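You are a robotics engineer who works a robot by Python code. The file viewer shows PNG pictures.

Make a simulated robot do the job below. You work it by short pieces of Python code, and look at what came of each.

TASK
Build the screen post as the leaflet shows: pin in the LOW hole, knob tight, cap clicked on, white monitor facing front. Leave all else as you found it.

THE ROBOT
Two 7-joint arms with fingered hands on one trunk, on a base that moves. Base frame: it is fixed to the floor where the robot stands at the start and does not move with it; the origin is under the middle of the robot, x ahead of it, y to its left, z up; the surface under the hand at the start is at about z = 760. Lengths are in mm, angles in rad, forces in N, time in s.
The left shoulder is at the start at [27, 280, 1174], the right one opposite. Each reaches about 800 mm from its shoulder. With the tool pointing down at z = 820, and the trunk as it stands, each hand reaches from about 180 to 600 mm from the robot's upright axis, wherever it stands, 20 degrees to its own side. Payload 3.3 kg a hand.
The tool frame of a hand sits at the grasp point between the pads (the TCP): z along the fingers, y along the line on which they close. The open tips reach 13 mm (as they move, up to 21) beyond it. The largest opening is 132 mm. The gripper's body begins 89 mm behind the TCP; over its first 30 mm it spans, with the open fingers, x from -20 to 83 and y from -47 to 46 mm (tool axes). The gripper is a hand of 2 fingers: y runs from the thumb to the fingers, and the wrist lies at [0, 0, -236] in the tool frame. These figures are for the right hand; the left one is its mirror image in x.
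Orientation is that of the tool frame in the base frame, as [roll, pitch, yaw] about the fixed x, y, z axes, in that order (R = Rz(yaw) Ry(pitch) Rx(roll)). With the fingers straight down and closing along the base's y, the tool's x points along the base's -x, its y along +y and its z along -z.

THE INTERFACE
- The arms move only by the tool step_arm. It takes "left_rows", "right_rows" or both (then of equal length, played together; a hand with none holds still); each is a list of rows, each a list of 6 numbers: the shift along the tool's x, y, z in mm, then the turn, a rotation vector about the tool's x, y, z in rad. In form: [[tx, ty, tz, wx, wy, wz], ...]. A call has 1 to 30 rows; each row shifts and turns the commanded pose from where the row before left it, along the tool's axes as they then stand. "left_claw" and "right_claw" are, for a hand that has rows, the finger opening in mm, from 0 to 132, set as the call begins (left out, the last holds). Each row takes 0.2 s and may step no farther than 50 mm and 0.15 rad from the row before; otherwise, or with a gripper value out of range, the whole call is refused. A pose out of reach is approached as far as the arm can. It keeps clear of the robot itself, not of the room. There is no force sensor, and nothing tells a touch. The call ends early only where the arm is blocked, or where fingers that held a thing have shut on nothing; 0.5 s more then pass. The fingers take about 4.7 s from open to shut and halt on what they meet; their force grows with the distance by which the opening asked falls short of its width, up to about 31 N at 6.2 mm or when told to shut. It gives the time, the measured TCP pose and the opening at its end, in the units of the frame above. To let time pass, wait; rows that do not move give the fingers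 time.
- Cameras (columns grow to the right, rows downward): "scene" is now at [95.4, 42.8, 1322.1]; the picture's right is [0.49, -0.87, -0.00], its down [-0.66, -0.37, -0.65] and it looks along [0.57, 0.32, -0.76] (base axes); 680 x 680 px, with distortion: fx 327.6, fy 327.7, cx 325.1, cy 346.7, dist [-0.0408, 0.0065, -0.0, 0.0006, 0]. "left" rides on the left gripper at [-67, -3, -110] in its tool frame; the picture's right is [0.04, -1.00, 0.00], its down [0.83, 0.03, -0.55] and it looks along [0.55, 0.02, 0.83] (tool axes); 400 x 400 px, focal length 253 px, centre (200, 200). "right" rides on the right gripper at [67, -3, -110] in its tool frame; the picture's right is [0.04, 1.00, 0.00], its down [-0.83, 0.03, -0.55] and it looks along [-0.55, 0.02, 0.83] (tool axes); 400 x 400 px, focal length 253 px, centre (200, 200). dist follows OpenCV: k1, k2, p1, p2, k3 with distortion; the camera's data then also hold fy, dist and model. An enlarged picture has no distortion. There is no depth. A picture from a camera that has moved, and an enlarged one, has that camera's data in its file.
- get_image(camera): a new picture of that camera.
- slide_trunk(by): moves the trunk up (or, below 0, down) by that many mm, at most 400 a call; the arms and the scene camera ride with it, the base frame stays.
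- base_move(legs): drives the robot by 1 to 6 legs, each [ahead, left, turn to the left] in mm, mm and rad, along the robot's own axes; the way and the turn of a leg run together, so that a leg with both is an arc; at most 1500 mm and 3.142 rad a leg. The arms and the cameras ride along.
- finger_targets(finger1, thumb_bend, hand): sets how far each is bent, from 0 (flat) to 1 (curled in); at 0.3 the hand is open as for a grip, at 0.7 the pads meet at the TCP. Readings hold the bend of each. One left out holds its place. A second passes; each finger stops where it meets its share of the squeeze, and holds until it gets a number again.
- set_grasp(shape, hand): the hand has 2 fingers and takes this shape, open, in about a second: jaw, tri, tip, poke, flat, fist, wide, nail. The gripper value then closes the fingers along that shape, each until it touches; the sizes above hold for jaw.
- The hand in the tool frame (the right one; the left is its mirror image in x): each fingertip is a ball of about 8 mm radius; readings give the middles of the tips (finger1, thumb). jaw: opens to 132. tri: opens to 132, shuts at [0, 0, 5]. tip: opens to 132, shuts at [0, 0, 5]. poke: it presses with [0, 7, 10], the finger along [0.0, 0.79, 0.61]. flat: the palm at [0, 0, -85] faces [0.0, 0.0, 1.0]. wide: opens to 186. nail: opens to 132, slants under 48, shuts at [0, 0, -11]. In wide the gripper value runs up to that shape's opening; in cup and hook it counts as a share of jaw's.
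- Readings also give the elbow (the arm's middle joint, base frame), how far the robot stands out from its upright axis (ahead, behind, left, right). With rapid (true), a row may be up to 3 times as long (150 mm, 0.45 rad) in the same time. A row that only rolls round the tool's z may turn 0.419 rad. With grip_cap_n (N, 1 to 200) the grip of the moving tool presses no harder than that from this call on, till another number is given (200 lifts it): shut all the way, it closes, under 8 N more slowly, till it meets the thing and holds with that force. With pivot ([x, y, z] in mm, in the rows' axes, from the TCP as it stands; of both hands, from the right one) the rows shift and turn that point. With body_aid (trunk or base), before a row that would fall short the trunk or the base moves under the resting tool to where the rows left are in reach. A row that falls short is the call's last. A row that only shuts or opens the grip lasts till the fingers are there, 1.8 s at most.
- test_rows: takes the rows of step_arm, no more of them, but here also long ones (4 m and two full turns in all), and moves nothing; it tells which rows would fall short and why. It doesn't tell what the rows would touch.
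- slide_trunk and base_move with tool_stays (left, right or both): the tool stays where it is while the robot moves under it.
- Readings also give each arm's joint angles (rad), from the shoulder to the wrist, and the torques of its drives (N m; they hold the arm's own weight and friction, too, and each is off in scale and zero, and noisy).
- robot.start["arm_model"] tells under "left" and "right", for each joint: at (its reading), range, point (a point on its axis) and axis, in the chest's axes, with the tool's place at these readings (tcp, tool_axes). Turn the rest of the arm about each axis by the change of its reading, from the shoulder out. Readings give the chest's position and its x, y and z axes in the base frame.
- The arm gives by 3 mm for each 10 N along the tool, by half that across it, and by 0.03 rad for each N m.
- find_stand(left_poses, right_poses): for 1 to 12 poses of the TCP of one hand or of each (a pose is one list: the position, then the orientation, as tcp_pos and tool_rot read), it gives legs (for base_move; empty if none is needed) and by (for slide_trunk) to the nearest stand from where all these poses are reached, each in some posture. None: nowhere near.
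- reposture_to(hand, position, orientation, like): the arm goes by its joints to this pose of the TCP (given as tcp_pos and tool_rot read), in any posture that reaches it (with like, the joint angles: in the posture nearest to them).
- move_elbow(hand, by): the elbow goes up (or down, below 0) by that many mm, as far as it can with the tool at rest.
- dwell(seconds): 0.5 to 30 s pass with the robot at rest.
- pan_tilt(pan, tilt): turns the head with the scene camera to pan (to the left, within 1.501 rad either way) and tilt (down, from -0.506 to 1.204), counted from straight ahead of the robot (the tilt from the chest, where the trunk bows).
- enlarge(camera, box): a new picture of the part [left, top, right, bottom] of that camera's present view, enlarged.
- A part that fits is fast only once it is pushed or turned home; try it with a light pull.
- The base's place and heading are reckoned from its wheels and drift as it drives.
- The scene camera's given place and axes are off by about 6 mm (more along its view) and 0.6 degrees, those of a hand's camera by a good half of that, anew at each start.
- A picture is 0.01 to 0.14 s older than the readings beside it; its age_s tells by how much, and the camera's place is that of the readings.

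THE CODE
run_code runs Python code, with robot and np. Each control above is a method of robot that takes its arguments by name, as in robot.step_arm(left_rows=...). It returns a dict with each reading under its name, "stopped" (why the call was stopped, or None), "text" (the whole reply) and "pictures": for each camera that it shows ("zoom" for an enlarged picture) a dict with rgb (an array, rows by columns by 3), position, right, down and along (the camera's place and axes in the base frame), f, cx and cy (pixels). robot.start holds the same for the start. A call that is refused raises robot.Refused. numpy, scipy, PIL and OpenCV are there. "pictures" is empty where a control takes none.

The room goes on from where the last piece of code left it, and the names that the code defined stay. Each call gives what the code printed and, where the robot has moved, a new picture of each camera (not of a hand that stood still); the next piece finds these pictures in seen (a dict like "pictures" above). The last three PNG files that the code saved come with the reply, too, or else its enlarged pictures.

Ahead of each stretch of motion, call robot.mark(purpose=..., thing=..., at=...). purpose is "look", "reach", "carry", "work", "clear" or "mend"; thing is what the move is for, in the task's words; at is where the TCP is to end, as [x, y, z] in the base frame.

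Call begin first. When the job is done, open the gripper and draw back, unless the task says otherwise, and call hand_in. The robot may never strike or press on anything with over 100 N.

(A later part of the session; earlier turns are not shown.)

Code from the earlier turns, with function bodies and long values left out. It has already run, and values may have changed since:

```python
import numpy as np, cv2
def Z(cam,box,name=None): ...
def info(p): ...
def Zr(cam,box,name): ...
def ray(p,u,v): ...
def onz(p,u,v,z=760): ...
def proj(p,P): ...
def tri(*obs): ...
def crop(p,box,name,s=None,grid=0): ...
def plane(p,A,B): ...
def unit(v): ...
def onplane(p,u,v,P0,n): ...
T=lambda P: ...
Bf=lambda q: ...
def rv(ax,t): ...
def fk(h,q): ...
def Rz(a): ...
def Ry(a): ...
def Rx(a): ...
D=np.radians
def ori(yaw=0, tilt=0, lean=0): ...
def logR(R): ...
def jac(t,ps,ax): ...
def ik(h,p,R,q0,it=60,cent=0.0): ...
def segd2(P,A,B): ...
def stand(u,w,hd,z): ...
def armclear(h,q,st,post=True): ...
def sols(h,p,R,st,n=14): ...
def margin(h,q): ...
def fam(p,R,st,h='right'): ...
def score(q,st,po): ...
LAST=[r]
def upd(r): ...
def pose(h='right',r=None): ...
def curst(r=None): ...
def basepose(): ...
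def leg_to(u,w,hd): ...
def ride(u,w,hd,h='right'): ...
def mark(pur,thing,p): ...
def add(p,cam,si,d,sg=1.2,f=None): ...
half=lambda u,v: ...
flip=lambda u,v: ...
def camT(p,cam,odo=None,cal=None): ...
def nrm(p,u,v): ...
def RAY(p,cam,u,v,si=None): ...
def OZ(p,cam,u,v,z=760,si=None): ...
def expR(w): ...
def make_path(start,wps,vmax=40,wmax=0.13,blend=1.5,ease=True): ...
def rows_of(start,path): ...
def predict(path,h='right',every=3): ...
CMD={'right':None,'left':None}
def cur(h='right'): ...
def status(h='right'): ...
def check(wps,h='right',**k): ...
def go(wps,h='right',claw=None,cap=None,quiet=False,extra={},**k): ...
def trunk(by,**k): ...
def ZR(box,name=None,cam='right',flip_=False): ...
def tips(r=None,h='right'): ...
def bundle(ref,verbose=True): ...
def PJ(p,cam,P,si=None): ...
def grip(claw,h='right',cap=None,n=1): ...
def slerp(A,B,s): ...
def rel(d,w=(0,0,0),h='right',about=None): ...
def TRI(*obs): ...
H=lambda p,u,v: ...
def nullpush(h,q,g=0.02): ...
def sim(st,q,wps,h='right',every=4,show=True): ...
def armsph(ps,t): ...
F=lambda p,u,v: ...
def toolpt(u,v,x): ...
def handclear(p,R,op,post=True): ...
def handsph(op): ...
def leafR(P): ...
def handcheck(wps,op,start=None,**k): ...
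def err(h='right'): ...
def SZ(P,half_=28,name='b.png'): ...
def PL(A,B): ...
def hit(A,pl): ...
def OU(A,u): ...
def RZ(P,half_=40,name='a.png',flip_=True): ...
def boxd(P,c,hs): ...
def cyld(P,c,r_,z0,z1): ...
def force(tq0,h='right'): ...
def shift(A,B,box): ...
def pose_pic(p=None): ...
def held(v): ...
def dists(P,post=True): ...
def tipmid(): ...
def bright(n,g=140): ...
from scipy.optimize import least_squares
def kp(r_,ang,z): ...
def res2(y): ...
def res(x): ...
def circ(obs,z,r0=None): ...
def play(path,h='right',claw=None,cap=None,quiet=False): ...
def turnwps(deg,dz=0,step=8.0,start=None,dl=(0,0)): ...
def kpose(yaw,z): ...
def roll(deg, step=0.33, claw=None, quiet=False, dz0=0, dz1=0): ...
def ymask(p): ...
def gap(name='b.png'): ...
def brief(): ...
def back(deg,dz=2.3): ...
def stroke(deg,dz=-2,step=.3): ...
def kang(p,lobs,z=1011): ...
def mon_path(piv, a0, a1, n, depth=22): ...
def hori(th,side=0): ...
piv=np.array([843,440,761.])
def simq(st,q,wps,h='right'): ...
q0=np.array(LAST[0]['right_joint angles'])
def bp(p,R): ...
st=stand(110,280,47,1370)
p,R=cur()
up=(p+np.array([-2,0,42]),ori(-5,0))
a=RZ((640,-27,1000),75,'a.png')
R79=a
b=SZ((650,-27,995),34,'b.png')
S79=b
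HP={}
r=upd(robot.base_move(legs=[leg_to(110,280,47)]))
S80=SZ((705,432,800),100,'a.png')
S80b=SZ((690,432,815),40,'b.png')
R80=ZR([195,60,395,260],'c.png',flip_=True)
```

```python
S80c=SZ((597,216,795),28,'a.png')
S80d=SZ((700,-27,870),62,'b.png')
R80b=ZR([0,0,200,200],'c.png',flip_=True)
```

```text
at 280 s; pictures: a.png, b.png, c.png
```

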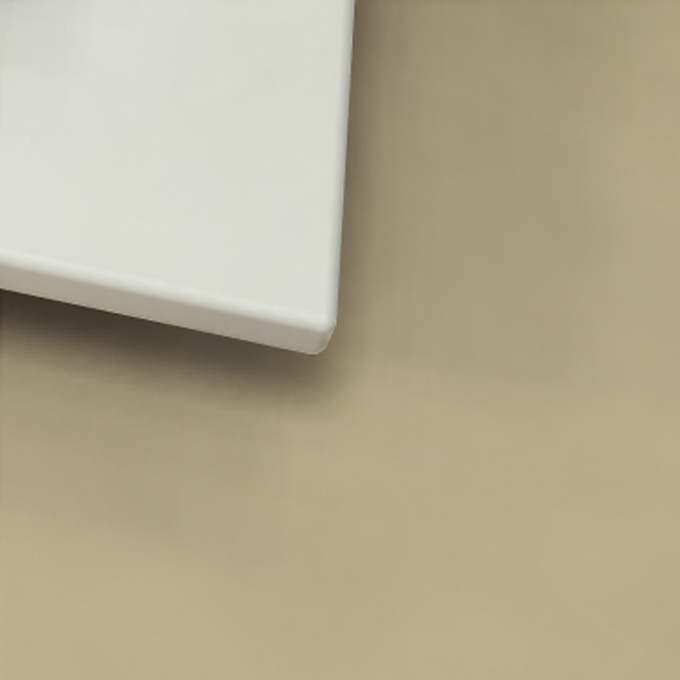

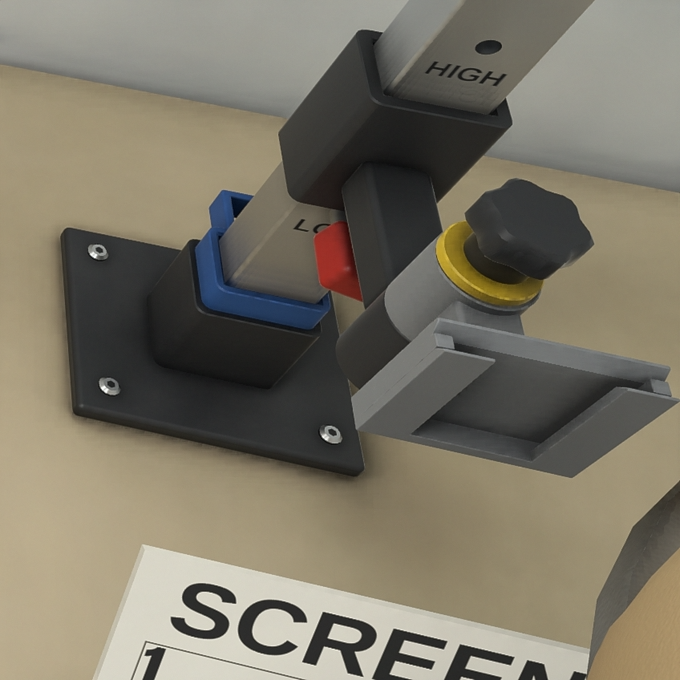

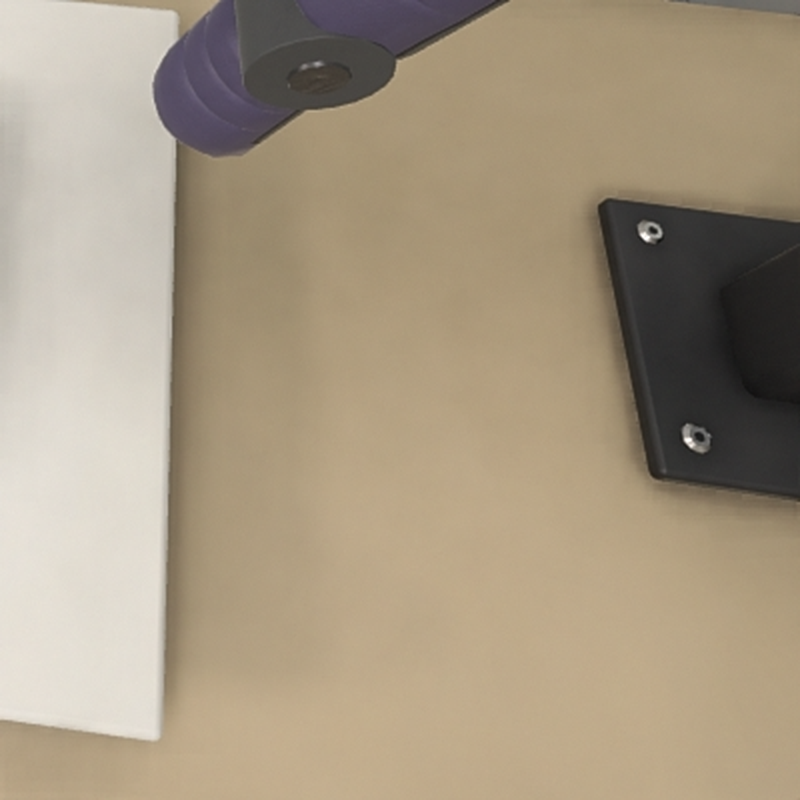

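```python
S_=lambda p,u,v:(p,'scene',u,v)
MP={}
for nm,o1,o2 in [('plNL',S_(S80b,242,292),F(R80,261,510)),('plNR',S_(S80b,436,326),F(R80,431,526)),('plML',S_(S80b,267,203),F(R80,299,415)),('plMR',S_(S80b,455,237),F(R80,459,431)),('plFL',S_(S80b,321,162),F(R80,353,369)),('plFR',S_(S80b,426,180),F(R80,441,376)),
  ('NR',S_(S80c,333,325),F(R80b,157,739)),('FR',S_(S80,611,254),F(R80b,175,12)),('FL',S_(S80,139,172),F(R80,53,167)),
  ('slotR_far',S_(S80,469,387),F(R80,648,625)),('slotR_near',S_(S80,466,407),F(R80,637,682)),
  ('bFL',S_(S80d,109,384),F(R80b,699,437)),('bBL',S_(S80d,98,250),F(R80b,653,231))]:
    MP[nm],e=TRI(o1,o2);print(nm,MP[nm],e)
zb=800
for nm,uv in [('NL',(29,412)),('NR',(596,531)),('FR',(611,254)),('FL',(139,172)),('humpNLb',(157,373)),('humpNRb',(486,436))]:print(nm,OZ(S80,'scene',*uv,zb))
print('edge top/bottom',OZ(S80c,'scene',160,286,800),OZ(S80c,'scene',160,322,790),OZ(S80c,'scene',160,322,788),OZ(S80c,'scene',160,322,786))
print('hump base',OZ(S80b,'scene',300,494,800),'spacer',OZ(S80b,'scene',286,318,820),OZ(S80b,'scene',387,335,820),'plate lower edge',OZ(S80b,'scene',243,300,828),OZ(S80b,'scene',434,335,828))
print('knob',OZ(S80d,'scene',535,222,1014.4),'bpL',OZ(S80d,'scene',440,319,1004),OZ(S80d,'scene',668,367,1004))
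```

```text
plNL [684.1 462.2 834.9] 0.72
plNR [688.5 402.8 835. ] 0.62
plML [719.1 464.3 835.1] 0.69
plMR [722.7 405.2 835.2] 0.57
plFL [739.8 452.6 834.9] 0.69
plFR [742.4 419.3 834.8] 0.48
NR [593.3 220.  805.4] 0.37
FR [843.5 234.5 811.9] 0.2
FL [828.  649.3 803.8] 0.77
slotR_far [671.3 324.  825.6] 0.08
slotR_near [653.7 323.1 825.6] 0.06
bFL [715.2  29.8 774.8] 0.26
bBL [794.   32.2 775.9] 0.49
NL [573.6 637.6 800. ]
NR [596.6 218.3 800. ]
FR [854.3 232.8 800. ]
FL [832.3 651.6 800. ]
humpNLb [633.6 557.9 800. ]
humpNRb [649.9 304.4 800. ]
edge top/bottom [595.  252.4 800. ] [592.8 250.4 790. ] [593.9 250.2 788. ] [595. 250. 786.]
hump base [642.3 432.1 800. ] spacer [689.7 450.  820. ] [692.2 418.7 820. ] plate lower edge [686.9 463.  828. ] [690.6 403.9 828. ]
knob [ 658.5  -22.5 1014.4] bpL [ 614.5   10.  1004. ] [ 615.9  -60.6 1004. ]
at 280 s; pictures: none, as the robot has not moved
```

```python
MY=D(3.1);E0=np.array([584.5,428,801.])   # middle of the top edge, back face
def mpt(d,z,l=0): return E0+Rz(MY)@np.array([d,l,0])+[0,0,z-E0[2]]
def monclear(p,R,op):
    S=handsph(op);P=(np.array(p)+S[:,:3]@R.T-E0)@Rz(MY)
    o={'panel':boxd(P,[129,0,-7],[129,210,7]),'hump':boxd(P,[127,0,10],[70,130,10]),'table':P[:,2]+E0[2]-761}
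    return {k:(round(float((v-S[:,3]).min()),1),int((v-S[:,3]).argmin())) for k,v in o.items()}
for th in (34,38,42,46):
    for op in (28,34):
        for d in (24,28):
            R=hori(th,16);M=mpt(d,794);p=M-R[:,2]*5
            print(th,op,d,monclear(p,R,op))
```

```text
34 28 24 {'panel': (1.0, 2), 'hump': (11.9, 12), 'table': (3.9, 3)}
34 28 28 {'panel': (0.5, 2), 'hump': (7.9, 12), 'table': (3.9, 3)}
34 34 24 {'panel': (3.5, 2), 'hump': (10.2, 12), 'table': (1.9, 3)}
34 34 28 {'panel': (2.7, 2), 'hump': (6.2, 12), 'table': (1.9, 3)}
38 28 24 {'panel': (-0.4, 2), 'hump': (10.6, 12), 'table': (6.4, 3)}
38 28 28 {'panel': (-1.5, 2), 'hump': (6.6, 12), 'table': (6.4, 3)}
38 34 24 {'panel': (2.2, 2), 'hump': (8.8, 12), 'table': (4.4, 0)}
38 34 28 {'panel': (0.8, 2), 'hump': (4.8, 12), 'table': (4.4, 0)}
42 28 24 {'panel': (-1.5, 2), 'hump': (9.4, 12), 'table': (7.8, 0)}
42 28 28 {'panel': (-3.3, 2), 'hump': (5.4, 12), 'table': (7.8, 0)}
42 34 24 {'panel': (0.9, 1), 'hump': (7.4, 12), 'table': (5.5, 0)}
42 34 28 {'panel': (-1.0, 2), 'hump': (3.4, 12), 'table': (5.5, 0)}
46 28 24 {'panel': (-2.7, 1), 'hump': (8.3, 12), 'table': (8.9, 0)}
46 28 28 {'panel': (-5.0, 2), 'hump': (4.3, 12), 'table': (8.9, 0)}
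46 34 24 {'panel': (-0.7, 1), 'hump': (6.2, 12), 'table': (6.8, 0)}
46 34 28 {'panel': (-2.5, 2), 'hump': (2.2, 12), 'table': (6.8, 0)}
at 280 s; pictures: none, as the robot has not moved
```

```python
q0=np.array(LAST[0]['right_joint angles']);P_,h_=basepose()
def gpose(d,z,th,side): R=hori(th,side);return (mpt(d,z)-R[:,2]*5,R)
piv=mpt(258,761)
for z1 in (1270,1300,1330):
  for side in (12,16,20):
    st=stand(P_[0],P_[1],np.degrees(h_),z1)
    q1,n1,m1,c1,Q1=simq(st,q0,[gpose(-25,860,45,side),gpose(-22,797,35,side),gpose(27,794,35,side)])
    q2,n2,m2,c2,Q2=simq(st,q1,[(p_,hori(max(35,an),side)) for p_,an in mon_path(piv,15,82,6)])
    print((z1,side),(n1,n2),np.round((m1,m2),2),(c1,c2),Q1[-2].round(2),q2.round(2))
```

```text
(1270, 12) (2, 0) [0.02 0.02] (76, 109) [ 1.19 -0.17 -2.55  1.38 -1.45 -0.9   1.2 ] [ 1.71  0.33 -2.5   0.44 -0.89  0.82 -0.35]
(1270, 16) (3, 0) [0.02 0.02] (74, 107) [ 1.19 -0.13 -2.55  1.44 -1.45 -1.    1.22] [ 1.76  0.45 -2.38  0.63 -0.85  0.68 -0.34]
(1270, 20) (3, 0) [0.02 0.08] (73, 106) [ 1.2  -0.09 -2.55  1.51 -1.45 -1.06  1.23] [ 1.75  0.54 -2.21  0.69 -0.89  0.57 -0.43]
(1300, 12) (1, 0) [0.02 0.02] (76, 109) [ 1.06 -0.15 -2.51  1.23 -1.4  -1.02  1.1 ] [ 1.64  0.33 -2.48  0.42 -0.83  0.79 -0.33]
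(1300, 16) (1, 0) [0.02 0.09] (74, 107) [ 1.06 -0.11 -2.51  1.29 -1.38 -1.12  1.11] [ 1.68  0.45 -2.34  0.59 -0.82  0.65 -0.36]
(1300, 20) (1, 0) [0.02 0.05] (73, 106) [ 1.06 -0.07 -2.52  1.34 -1.35 -1.21  1.11] [ 1.72  0.54 -2.35  0.75 -0.7   0.59 -0.29]
(1330, 12) (0, 0) [0.03 0.06] (76, 109) [ 0.99 -0.15 -2.53  1.08 -1.23 -1.03  0.93] [ 1.55  0.3  -2.5   0.33 -0.76  0.81 -0.3 ]
(1330, 16) (0, 0) [0.05 0.21] (75, 107) [ 0.98 -0.06 -2.46  1.17 -1.15 -1.18  0.83] [ 1.6   0.43 -2.35  0.54 -0.75  0.65 -0.34]
(1330, 20) (0, 0) [0.03 0.07] (73, 106) [ 1.   -0.03 -2.52  1.24 -1.07 -1.25  0.83] [ 1.64  0.53 -2.33  0.7  -0.65  0.58 -0.29]
at 280 s; pictures: none, as the robot has not moved
```

```python
r=trunk(-40);status()
wD=[gpose(-15,870,48,16),gpose(-18,798,36,16)]
check(wD);handcheck(wD,46)
print([monclear(p_,R_,40) for p_,R_ in make_path(cur(),wD)][-5:])
check(wD+[gpose(27,794,35,16)])
```

```text
t 280.9 tcp [ 669.3  279.7 1015.2] z [ 0.005  0.006 -1.   ] y [-0.131  0.991  0.006] grip 46.7 tips [[0.2, 30.3, 5.4], [0.1, -30.5, 4.2]]
 q [ 1.66  1.02 -1.74  1.69 -1.46  0.03  1.36] {'leaf': 227, 'wall': 241, 'table': 356, 'post': 170, 'arm': 294, 'head': 272} elbow [ 617.5   79.9 1338.5] chest [ 109.6  289.5 1330.3] 
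 tq [10.05, -1.95, 5.38, 0.33, -0.11, -0.07, 0.09]
19 rows
3 True [ 659.  295. 1000.] [ 1.66  0.94 -1.8   1.76 -1.43 -0.07  1.35] {'leaf': 222, 'wall': 270, 'table': 341, 'post': 179, 'arm': 308, 'head': 283} [ 620.  104. 1339.]
6 True [637. 326. 970.] [ 1.59  0.77 -1.87  1.87 -1.41 -0.32  1.32] {'leaf': 209, 'wall': 279, 'table': 306, 'post': 198, 'arm': 316, 'head': 291} [ 617.  153. 1325.]
9 True [614. 358. 940.] [ 1.51  0.56 -1.98  1.9  -1.42 -0.58  1.28] {'leaf': 205, 'wall': 295, 'table': 267, 'post': 233, 'arm': 328, 'head': 296} [ 601.  210. 1301.]
12 True [592. 389. 909.] [ 1.41  0.35 -2.1   1.84 -1.42 -0.82  1.19] {'leaf': 203, 'wall': 325, 'table': 225, 'post': 274, 'arm': 343, 'head': 303} [ 571.  260. 1269.]
15 True [571. 418. 874.] [ 1.29  0.17 -2.25  1.69 -1.36 -1.04  1.01] {'leaf': 199, 'wall': 364, 'table': 176, 'post': 314, 'arm': 353, 'head': 306} [ 533.  294. 1231.]
18 True [563. 425. 807.] [ 1.03 -0.05 -2.43  1.23 -1.2  -1.17  0.87] {'leaf': 174, 'wall': 433, 'table': 88, 'post': 352, 'arm': 356, 'head': 301} [ 463.  307. 1161.]
19 True [563. 425. 801.] [ 1.   -0.07 -2.45  1.18 -1.18 -1.17  0.85] {'leaf': 172, 'wall': 441, 'table': 80, 'post': 355, 'arm': 356, 'head': 301} [ 456.  306. 1155.]
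every row is in reach
right fingertips at the last pose, as now bent (base frame): [[614.0, 324.0, 772.0], [649.0, 320.0, 822.0]]
hand {'leaf': (157, 7), 'wall': (243, 0), 'table': (2, 18), 'post': (230, 0), 'arm': (234, 0), 'head': (220, 0)}
[{'panel': (51.5, 0), 'hump': (73.6, 12), 'table': (82.2, 0)}, {'panel': (34.7, 0), 'hump': (61.0, 12), 'table': (57.3, 0)}, {'panel': (26.8, 0), 'hump': (51.6, 12), 'table': (30.2, 0)}, {'panel': (17.3, 12), 'hump': (49.4, 12), 'table': (11.8, 0)}, {'panel': (11.6, 12), 'hump': (49.7, 12), 'table': (5.4, 3)}]
20 rows
3 True [ 659.  295. 1000.] [ 1.66  0.94 -1.8   1.76 -1.43 -0.07  1.35] {'leaf': 222, 'wall': 270, 'table': 341, 'post': 179, 'arm': 308, 'head': 283} [ 620.  104. 1339.]
6 True [636. 327. 970.] [ 1.59  0.77 -1.88  1.87 -1.41 -0.33  1.32] {'leaf': 209, 'wall': 279, 'table': 306, 'post': 198, 'arm': 316, 'head': 291} [ 617.  154. 1325.]
9 True [614. 359. 939.] [ 1.5   0.55 -1.98  1.9  -1.42 -0.59  1.28] {'leaf': 205, 'wall': 296, 'table': 265, 'post': 234, 'arm': 329, 'head': 296} [ 600.  212. 1300.]
12 True [591. 390. 908.] [ 1.4   0.34 -2.1   1.84 -1.42 -0.83  1.18] {'leaf': 203, 'wall': 326, 'table': 223, 'post': 276, 'arm': 344, 'head': 303} [ 570.  262. 1268.]
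15 True [570. 419. 871.] [ 1.28  0.15 -2.26  1.68 -1.36 -1.06  1.  ] {'leaf': 199, 'wall': 367, 'table': 172, 'post': 316, 'arm': 353, 'head': 306} [ 530.  295. 1228.]
18 True [587. 427. 803.] [ 1.05 -0.03 -2.5   1.21 -1.06 -1.13  0.78] {'leaf': 175, 'wall': 425, 'table': 83, 'post': 348, 'arm': 353, 'head': 299} [ 471.  305. 1166.]
20 True [608. 428. 797.] [ 1.05 -0.   -2.52  1.15 -0.92 -1.13  0.65] {'leaf': 169, 'wall': 418, 'table': 74, 'post': 340, 'arm': 345, 'head': 292} [ 478.  298. 1164.]
every row is in reach
right fingertips at the last pose, as now bent (base frame): [[659.0, 319.0, 768.0], [693.0, 315.0, 818.0]]
at 281 s; pictures: scene, right, left
```

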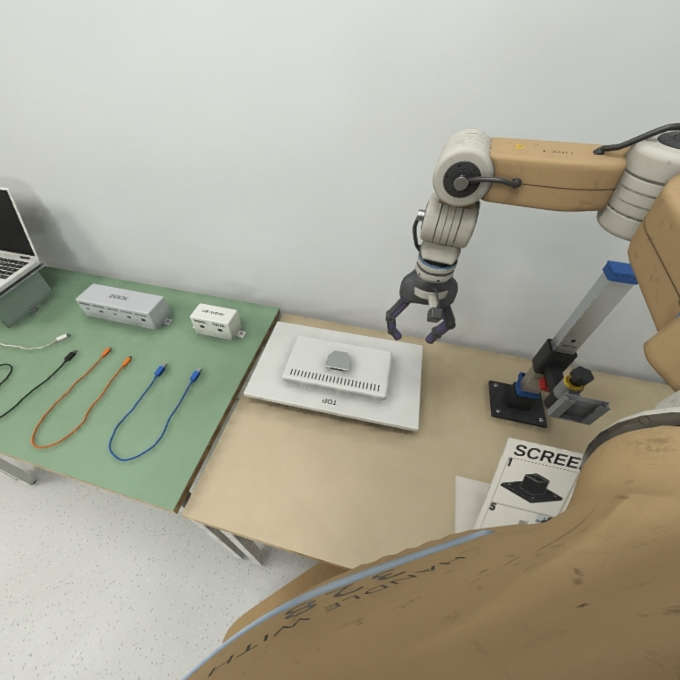

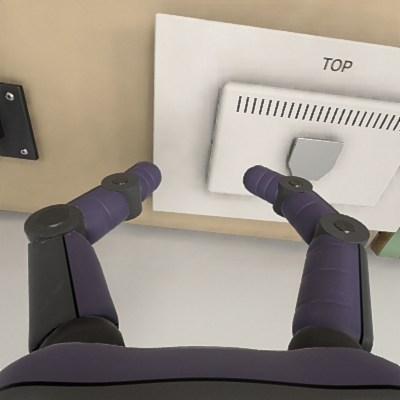

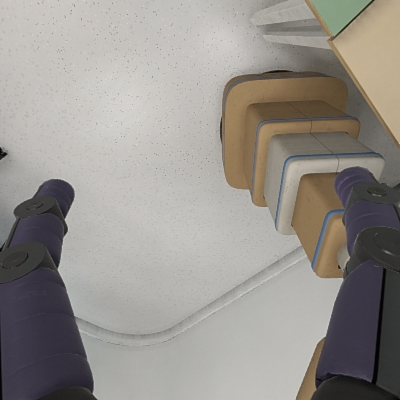

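```python
wD=[gpose(-18,870,48,16),gpose(-19,800,36,16)]
mark('reach','monitor',gpose(27,794,35,16)[0])
r=go(wD,claw=33)
print(pose_pic(),tips())
R81=ZR([60,60,340,340],'a.png',flip_=False)
S81=SZ((590,428,795),40,'b.png')
```

```text
t 286.0 tcp [559.6 425.  801.1] z [ 0.761  0.316 -0.566] y [-0.588 -0.032 -0.808] grip 32.8 tips [[0.2, 24.0, 5.4], [-0.1, -25.1, 5.4]]
 err [-2.1 -0.4 -1.7] [-1.  1. -0.]
 q [ 0.98 -0.03 -2.38  1.2  -1.17 -1.24  0.8 ] {'leaf': 164, 'wall': 435, 'table': 82, 'post': 349, 'arm': 348, 'head': 293} elbow [ 460.5  299.3 1150.6] chest [ 109.   290.  1331.2] 
 tq [10.01, -2.0, 2.9, 1.08, -0.74, -0.59, 0.11]
(array([559.733, 425.763, 800.977]), array([[ 0.271, -0.587,  0.763],
       [-0.949, -0.029,  0.314],
       [-0.162, -0.809, -0.565]])) [array([549.649, 425.77 , 778.612]), array([578.436, 427.647, 818.345])]
at 286 s; pictures: scene, right, a.png, b.png
```

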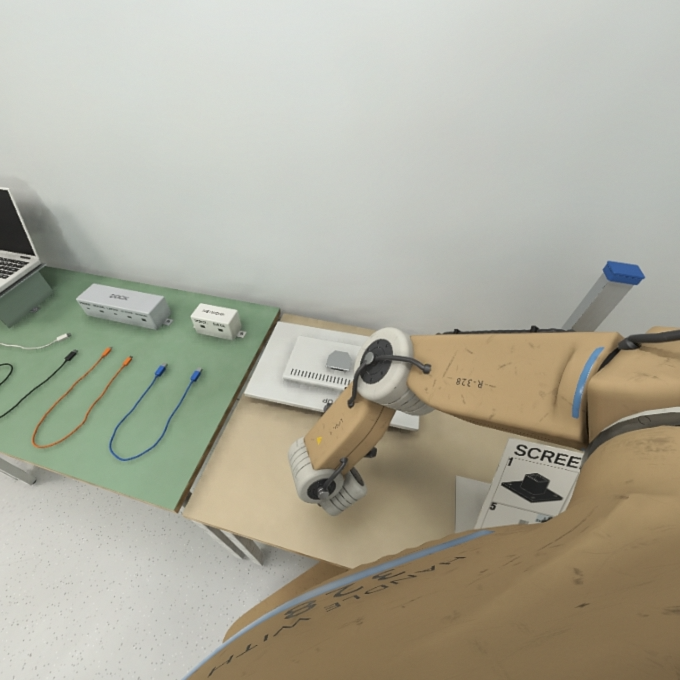

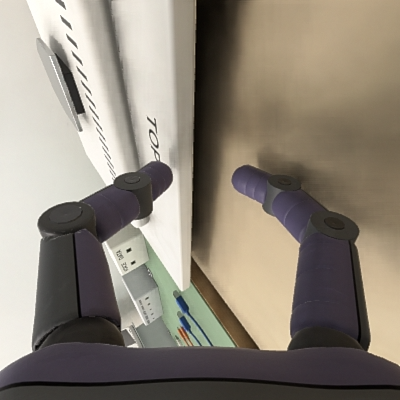

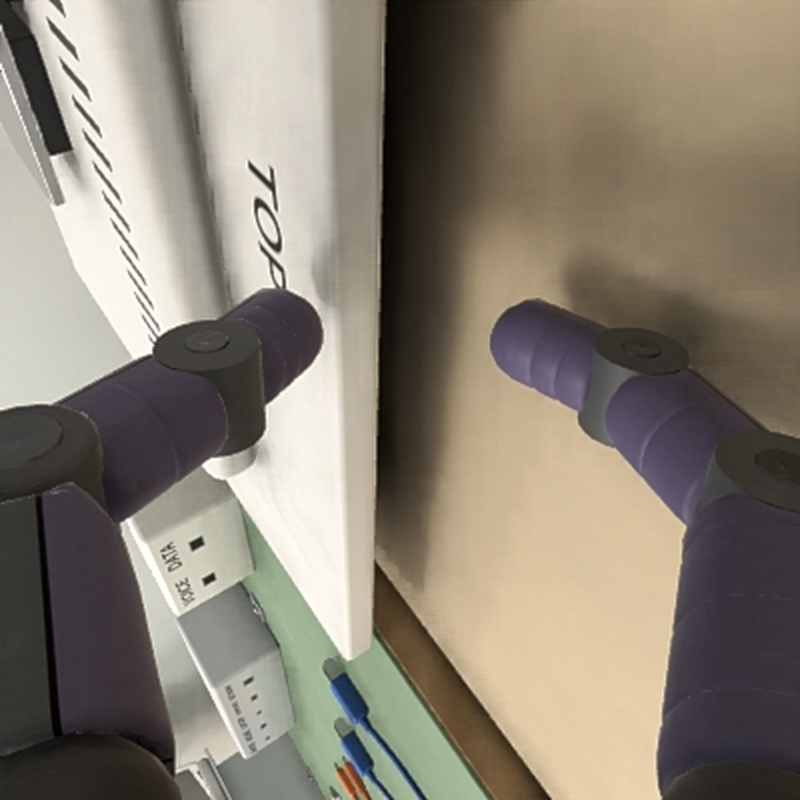

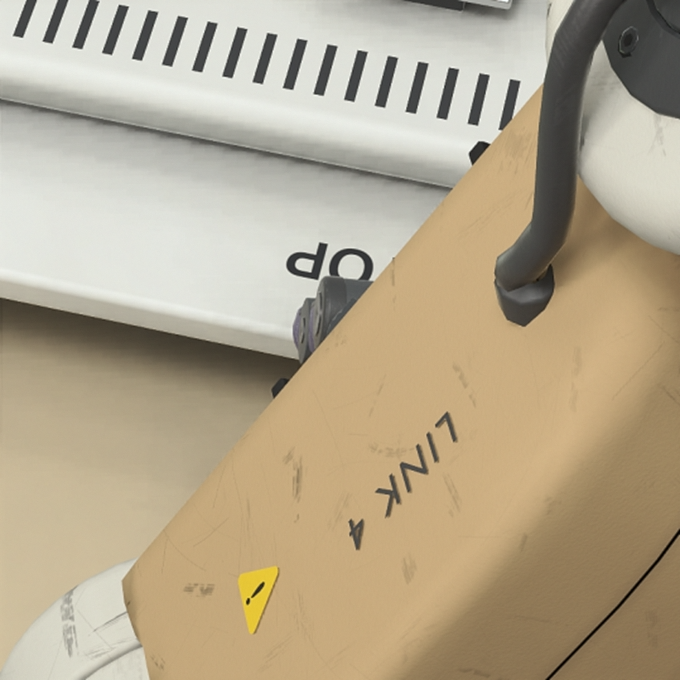

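```python
def onplane(obs,d=0):
    o,dr=RAY(*obs);n=Rz(MY)[:,0];t=((E0-o)@n+d)/(dr@n);return (o+t*dr).round(1)
for uv in [(337,100),(343,400),(349,658),(384,100),(379,400),(372,645)]:print(uv,onplane(H(R81,*uv)),onplane(H(R81,*uv),-2))
print('plNL',TRI(H(R81,54,203),F(R80,261,510)),TRI(H(R81,54,203),S_(S80b,242,292)))
print('NL',TRI(H(R81,349,659),S_(S80,29,412)))
print('T foot',TRI(H(R81,249,161),S_(S80b,323,578)))
print('P foot',TRI(S_(S81,323,243),S_(S80b,251,564)))
print('hump base',onplane(H(R81,195,120),57.5),OZ(*H(R81,195,120),801))
print('cam',RAY(*H(R81,400,400))[0])
```

```text
(337, 100) [586.6 389.6 797.8] [584.6 388.3 799. ]
(343, 400) [582.4 467.4 798.6] [580.5 464.5 799.9]
(349, 658) [573.1 638.6 800.1] [571.4 632.3 801.3]
(384, 100) [586.4 392.3 788.1] [584.5 390.9 789.5]
(379, 400) [582.  474.7 787.6] [580.1 471.6 789. ]
(372, 645) [572.9 641.5 788.1] [571.3 635.1 789.5]
plNL (array([684.3, 462.1, 832.9]), 0.49) (array([686.5, 463.2, 832.5]), 0.04)
NL (array([572.8, 637.3, 800.7]), 0.43)
T foot (array([615.6, 417.5, 801.6]), 0.19)
P foot (array([610. , 438. , 808.5]), 0.07)
hump base [642.4 421.9 802.1] [645.3 423.8 801. ]
cam [490.028 323.663 859.19 ]
at 286 s; pictures: none, as the robot has not moved
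```

```python
r=go([gpose(-8,795.3,35,16),gpose(28,795.3,35,16)],vmax=10,blend=1.0)
print(pose_pic(),tips())
R82=ZR([60,60,340,340],'a.png',flip_=False)
S82=SZ((590,560,795),60,'b.png')
TQ1=np.array(LAST[0]['right_joint torques'])
```

```text
t 287.7 tcp [607.1 426.7 795.6] z [ 0.77   0.316 -0.554] y [-0.576 -0.029 -0.817] grip 32.8 tips [[0.2, 24.0, 5.4], [-0.1, -25.1, 5.4]]
 err [-1.5 -1.2 -2.5] [ 0.  4. -3.]
 q [ 1.03  0.08 -2.42  1.2  -0.84 -1.21  0.5 ] {'leaf': 155, 'wall': 404, 'table': 75, 'post': 324, 'arm': 327, 'head': 276} elbow [ 492.5  284.1 1159.8] chest [ 109.2  290.7 1330.3] 
 tq [11.03, -0.81, 2.67, 1.14, -0.39, -0.7, 0.09]
(array([607.338, 427.708, 795.522]), array([[ 0.272, -0.574,  0.773],
       [-0.949, -0.028,  0.313],
       [-0.158, -0.819, -0.552]])) [array([597.515, 427.522, 772.969]), array([625.716, 429.243, 813.127])]
at 288 s; pictures: scene, right, a.png, b.png
```

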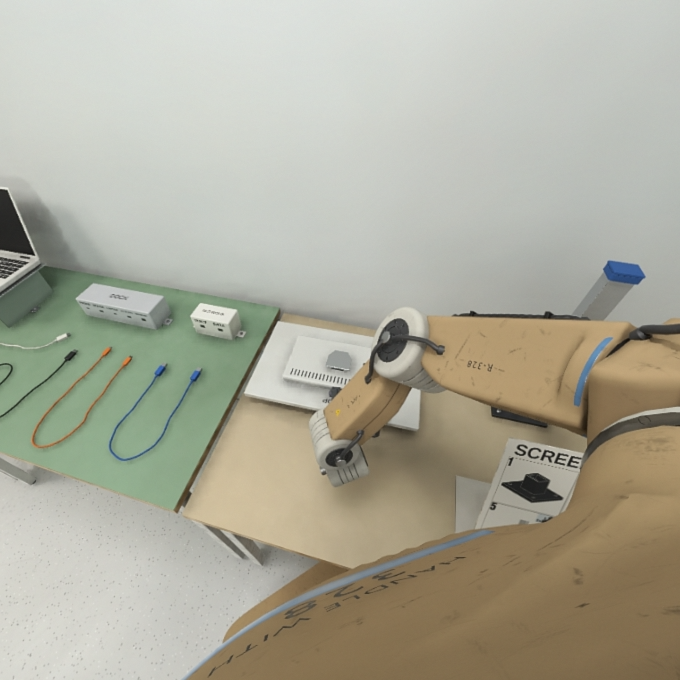

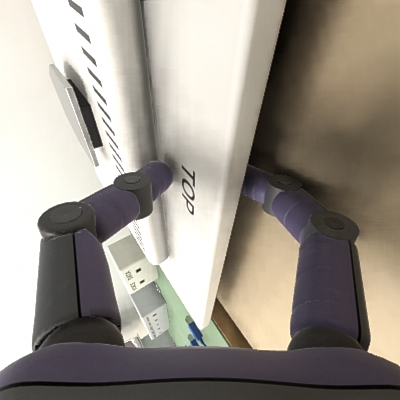

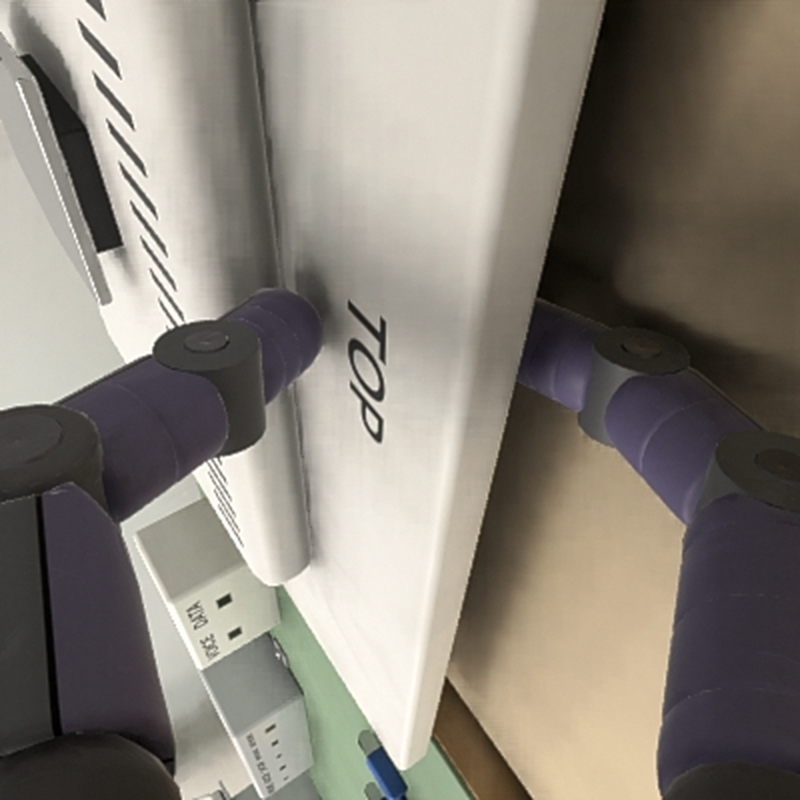

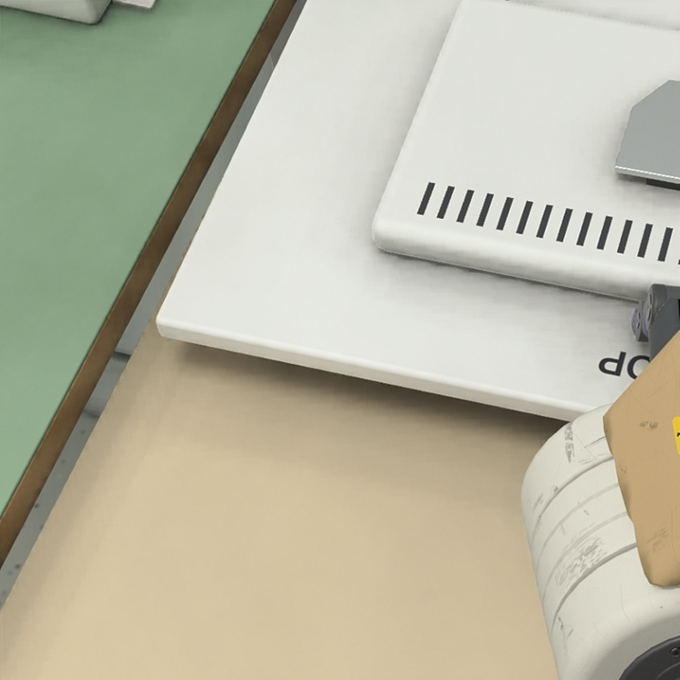

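```python
print(OZ(S82,'scene',157,322,801))
r=grip(0)
print(pose_pic(),tips(),force(TQ1))
R83=ZR([60,60,340,340],'a.png',flip_=False)
S83=SZ((590,560,795),60,'b.png')
```

```text
[572.3 637.1 801. ]
t 289.7 tcp [609.  428.3 796.1] z [ 0.772  0.319 -0.55 ] y [-0.572 -0.031 -0.82 ] grip 16.7 tips [[0.0, 10.2, 4.4], [-0.2, -18.5, 3.9]]
 err [ 0.4  0.3 -2. ] [ 1. -1.  1.]
 q [ 1.03  0.08 -2.43  1.19 -0.84 -1.21  0.49] {'leaf': 155, 'wall': 404, 'table': 74, 'post': 324, 'arm': 327, 'head': 276} elbow [ 490.3  281.8 1161.4] chest [ 109.6  291.  1330.3] 
 tq [8.37, -2.64, 3.0, 1.88, -0.34, -0.16, 0.17]
(array([609.694, 427.104, 796.726]), array([[ 0.275, -0.568,  0.776],
       [-0.949, -0.029,  0.315],
       [-0.156, -0.823, -0.547]])) [array([606.549, 429.34 , 785.317]), array([622.518, 430.269, 809.152])] [3.4 1.2 0.7]
at 290 s; pictures: scene, right, a.png, b.png
```

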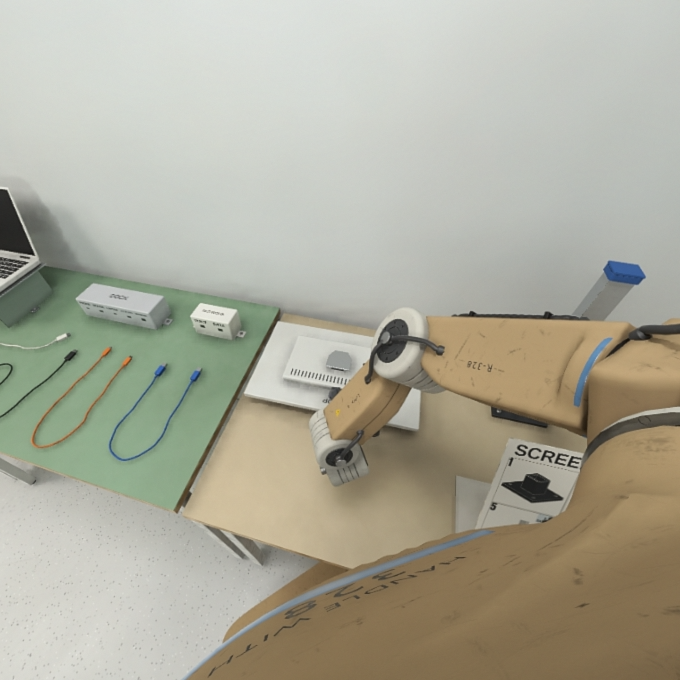

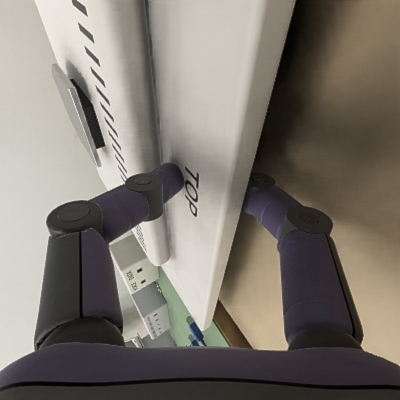

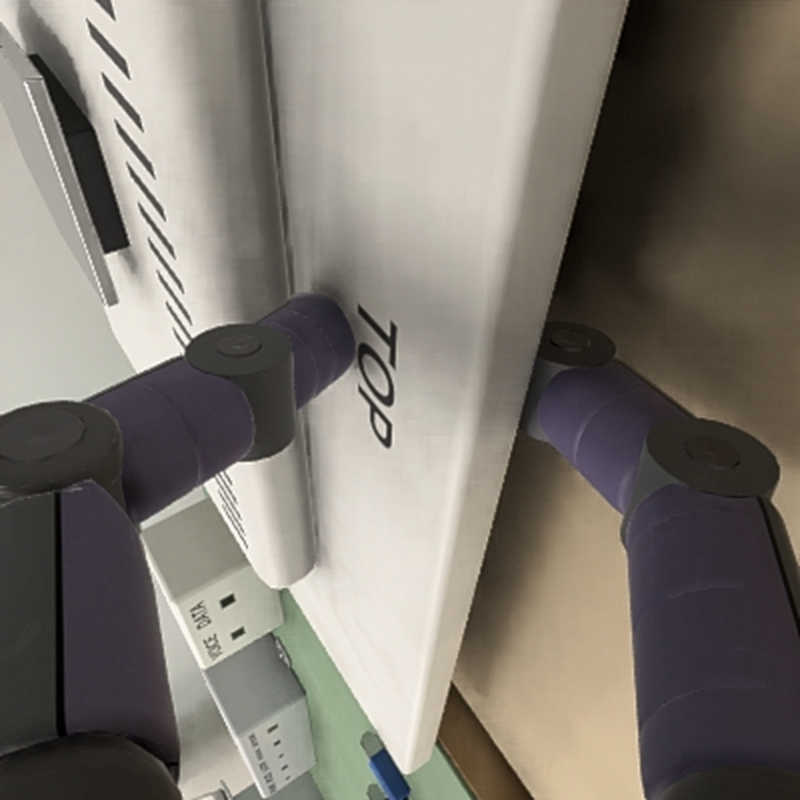

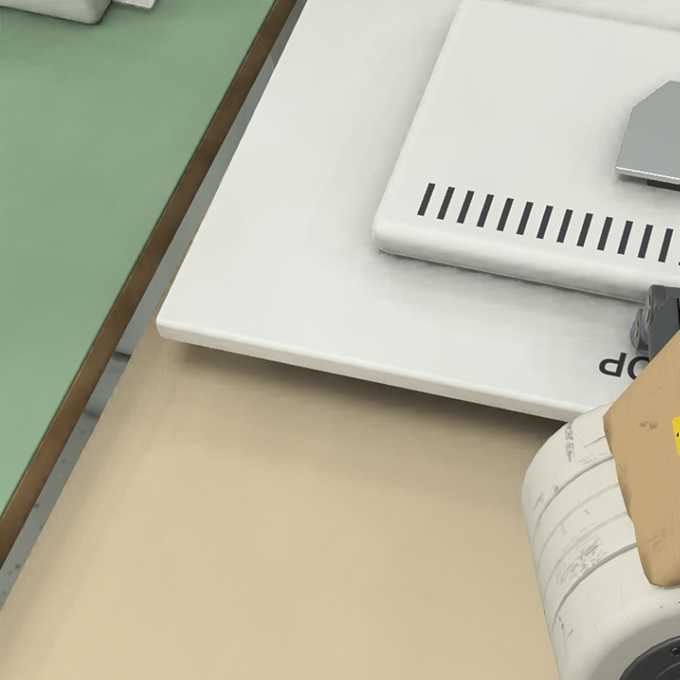

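```python
def tpose(al,th,L=230,side=16,pd=253):
    return gpose(pd-L*np.cos(D(al))+7*np.sin(D(al)),761+L*np.sin(D(al))+7*np.cos(D(al))+1.5,th,side)
wE=[gpose(31.5,825,36,16),tpose(22,37),tpose(28,38),tpose(35,39)]
check(wE,vmax=14,blend=1.0)
mark('carry','monitor',(572,-27,1090))
r=go(wE,vmax=14,blend=1.0)
print(pose_pic(),tips(),force(TQ1))
R84=ZR([0,0,400,400],'a.png',flip_=False)
S84=SZ((700,520,830),85,'b.png')
```

```text
11 rows
3 True [612. 428. 823.] [ 1.1   0.14 -2.35  1.33 -0.94 -1.24  0.52] {'leaf': 164, 'wall': 384, 'table': 102, 'post': 311, 'arm': 324, 'head': 277} [ 512.  281. 1179.]
6 True [624. 429. 860.] [ 1.19  0.24 -2.25  1.49 -1.07 -1.26  0.55] {'leaf': 177, 'wall': 358, 'table': 141, 'post': 289, 'arm': 320, 'head': 277} [ 539.  271. 1205.]
9 True [643. 430. 893.] [ 1.29  0.32 -2.22  1.61 -1.12 -1.21  0.55] {'leaf': 191, 'wall': 336, 'table': 178, 'post': 272, 'arm': 324, 'head': 285} [ 561.  261. 1235.]
11 True [649. 430. 903.] [ 1.33  0.34 -2.23  1.64 -1.11 -1.18  0.54] {'leaf': 191, 'wall': 330, 'table': 188, 'post': 269, 'arm': 327, 'head': 288} [ 567.  258. 1245.]
every row is in reach
right fingertips at the last pose, as now bent (base frame): [[710.0, 312.0, 891.0], [727.0, 310.0, 914.0]]
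t 292.9 tcp [650.2 432.4 901. ] z [ 0.728  0.317 -0.607] y [-0.63  -0.037 -0.776] grip 15.1 tips [[0.1, 8.4, 2.4], [0.2, -15.9, 3.9]]
 err [ 0.8  2.2 -2.2] [-1.  3.  3.]
 q [ 1.28  0.4  -2.14  1.66 -1.09 -1.24  0.44] {'leaf': 188, 'wall': 323, 'table': 188, 'post': 250, 'arm': 308, 'head': 271} elbow [ 571.3  239.  1239.2] chest [ 111.3  290.1 1331.3] 
 tq [15.68, -0.9, 6.48, 1.1, -0.6, -2.61, 0.04]
(array([648.52 , 431.633, 900.975]), array([[ 0.264, -0.628,  0.732],
       [-0.949, -0.034,  0.314],
       [-0.172, -0.777, -0.605]])) [array([646.678, 432.73 , 893.011]), array([663.112, 434.012, 910.928])] [  2.4  -0.4 -12.4]
at 293 s; pictures: scene, right, a.png, b.png
```

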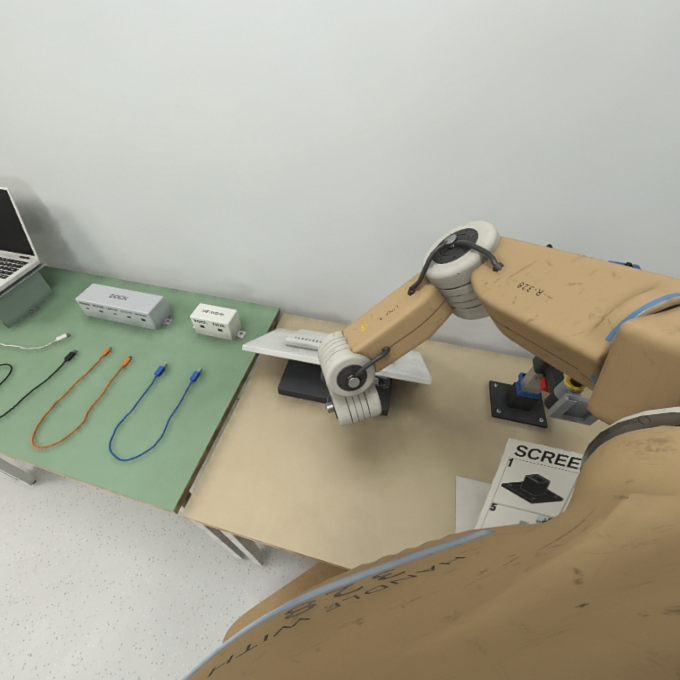

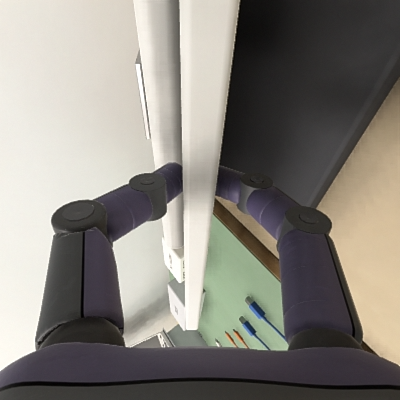

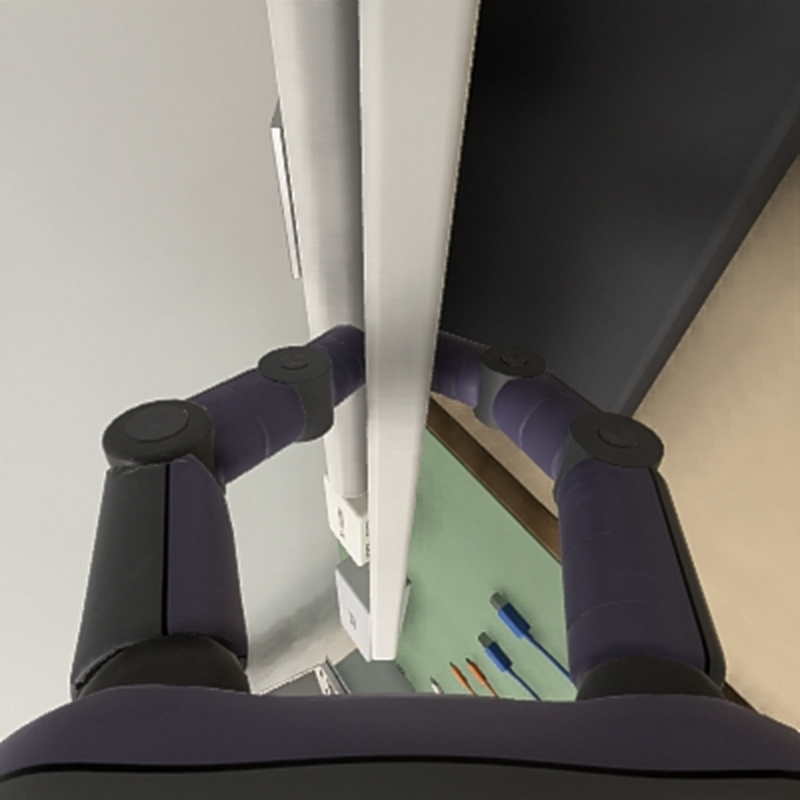

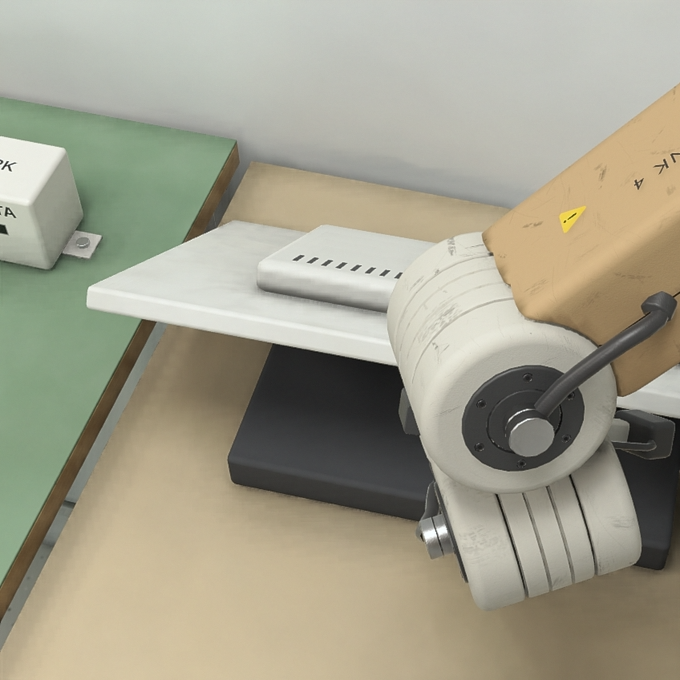

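```python
GD=[([1.52,0.97,-1.88,1.58,-1.21,-0.03,1.08],[11.11,-0.35,5.51,0.37,-0.19,0.07,0.05]),([0.78,1.51,-2.18,1.29,-0.17,0.23,0.61],[1.34,10.06,1.36,-1.14,-0.21,0.06,0.04]),
([0.52,1.27,-2.13,1.02,0.04,0.29,1.07],[2.39,11.85,0.64,-1.17,-0.11,-0.07,0.05]),([1.79,0.98,-2.04,1.69,-1.27,0.08,-1.0],[10.52,-1.65,5.69,0.6,-0.08,-0.12,0.09]),
([1.57,1.0,-1.79,1.66,-1.34,-0.04,2.9],[10.73,0.04,5.59,0.72,-0.22,-0.01,0.12]),([1.84,0.95,-2.22,1.7,-1.11,0.08,-1.03],[10.95,-2.95,5.32,-0.1,-0.22,0,0.04]),
([1.85,0.99,-2.04,1.71,-1.31,0.12,1.39],[10.38,-2.97,5.87,0.03,-0.12,0.08,0.06]),([1.66,1.02,-1.74,1.69,-1.46,0.03,1.36],[10.05,-1.95,5.38,0.33,-0.11,-0.07,0.09]),
([0.98,-0.03,-2.38,1.2,-1.17,-1.24,0.8],[10.01,-2.0,2.9,1.08,-0.74,-0.59,0.11]),([1.03,0.08,-2.42,1.2,-0.84,-1.21,0.5],[11.03,-0.81,2.67,1.14,-0.39,-0.7,0.09])]
def gfeat(q):
    t,R,ps,ax=fk('right',np.array(q,float));cols=[]
    for P,nj in [(ps[3],3),(ps[4],4),(ps[5],5),(t-R[:,2]*120,7)]:
        c=np.zeros(7);c[:nj]=[np.cross(ax[j],(P-ps[j])/1000)[2]*9.81 for j in range(nj)];cols.append(c)
    return np.c_[np.array(cols).T,np.eye(7)]
Wt=1/np.array([.6,.6,.35,.35,.12,.12,.06])
A=np.vstack([gfeat(q)*Wt[:,None] for q,t in GD]);y=np.concatenate([np.array(t)*Wt for q,t in GD])
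A=np.vstack([A,np.c_[np.zeros((7,4)),np.diag(Wt)*.7]]);y=np.r_[y,np.zeros(7)]
GM=np.linalg.lstsq(A,y,rcond=None)[0];print(GM.round(2),(A@GM-y).std().round(2))
def fext():
    r=LAST[0];q=np.array(r['right_joint angles']);return force(gfeat(q)@GM)
print('F',fext())
MM=dict(NL=(0,210,0),NR=(0,-210,0),FL=(258,210,0),FR=(258,-210,0),NLf=(0,210,-13),NRf=(0,-210,-13),FLf=(258,210,-13),FRf=(258,-210,-13),plNL=(102,30,31.5),plNR=(102,-30,31.5))
def monfit(pts,lines,p0,R0):
    Rp=[(np.array(MM[k],float),RAY(*o)) for k,o in pts];Rl=[(np.array(a_,float),np.array(b_,float),RAY(*o)) for a_,b_,o in lines]
    def res(x):
        R=expR(x[3:])@R0;p=p0+x[:3];out=[]
        for X,(o,d) in Rp:
            v=p+R@X-o;out+=list((v-d*(v@d))/max(1,(v@d)/200))
        for X,dr,(o,d) in Rl:
            n=np.cross(R@dr,d);out.append((p+R@X-o)@n/np.linalg.norm(n))
        return out
    s=least_squares(res,np.zeros(6));return p0+s.x[:3],expR(s.x[3:])@R0,np.abs(s.fun).max().round(1)
def monrep(p,R):
    pc,Rc=pose_pic();tm=np.mean(LAST[0]['right_fingertips'] if not isinstance(LAST[0]['right_fingertips'],dict) else list(LAST[0]['right_fingertips'].values()),0)
    print('top mid',p.round(1),'tilt',np.degrees(np.arctan2(-R[2,0],R[0,0])).round(1),'yaw',np.degrees(np.arctan2(-R[0,1],R[1,1])).round(1),'roll(left up)',np.degrees(np.arcsin(R[2,1])).round(1),
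      '\n grip in monitor',(R.T@(pc+Rc@np.array([0,-3,4])-p)).round(1),'bottom front mid',(p+R@np.array([258,0,-13])).round(1),'plate tip',(p+R@np.array([158,0,29.5])).round(1))
LB=((0,0,0),(0,1,0));LF=((0,0,-13),(0,1,0))
full=robot.get_image(camera='scene')['pictures']['scene']
pm,Rm,e=monfit([('NL',S_(S84,88,288)),('NLf',S_(S84,87,308)),('FL',S_(S84,234,220)),('NL',H(R84,371,660)),('NLf',H(R84,395,659)),('plNL',H(R84,294,278)),('plNR',H(R84,271,127)),('NRf',S_(full,432,383))],
  [(*LB,H(R84,359,20)),(*LB,H(R84,365,340)),(*LF,H(R84,478,20)),(*LF,H(R84,436,340))],mpt(50,920),Rz(MY)@Ry(D(35)))
print(e);monrep(pm,Rm)
print('pad',OZ(S84,'scene',229,458,787),OZ(S84,'scene',234,484,761),OZ(S84,'scene',271,346,787),OZ(S84,'scene',664,569,761))
```

```text
[ 2.48  0.63  0.65  0.71 -0.42 -0.34  0.59  0.68 -0.17 -0.01  0.07] 0.6
F [  2.3   0.4 -11.7]
1.2
top mid [635.1 431.2 921.2] tilt 36.5 yaw 3.4 roll(left up) 0.1 
 grip in monitor [26.8  0.6 -5.5] bottom front mid [834.4 443.3 757.3] plate tip [779.4 439.9 851. ]
pad [619.9 568.9 787. ] [617.8 567.6 761. ] [713.4 575.7 787. ] [634.6 290.6 761. ]
at 293 s; pictures: none, as the robot has not moved
```

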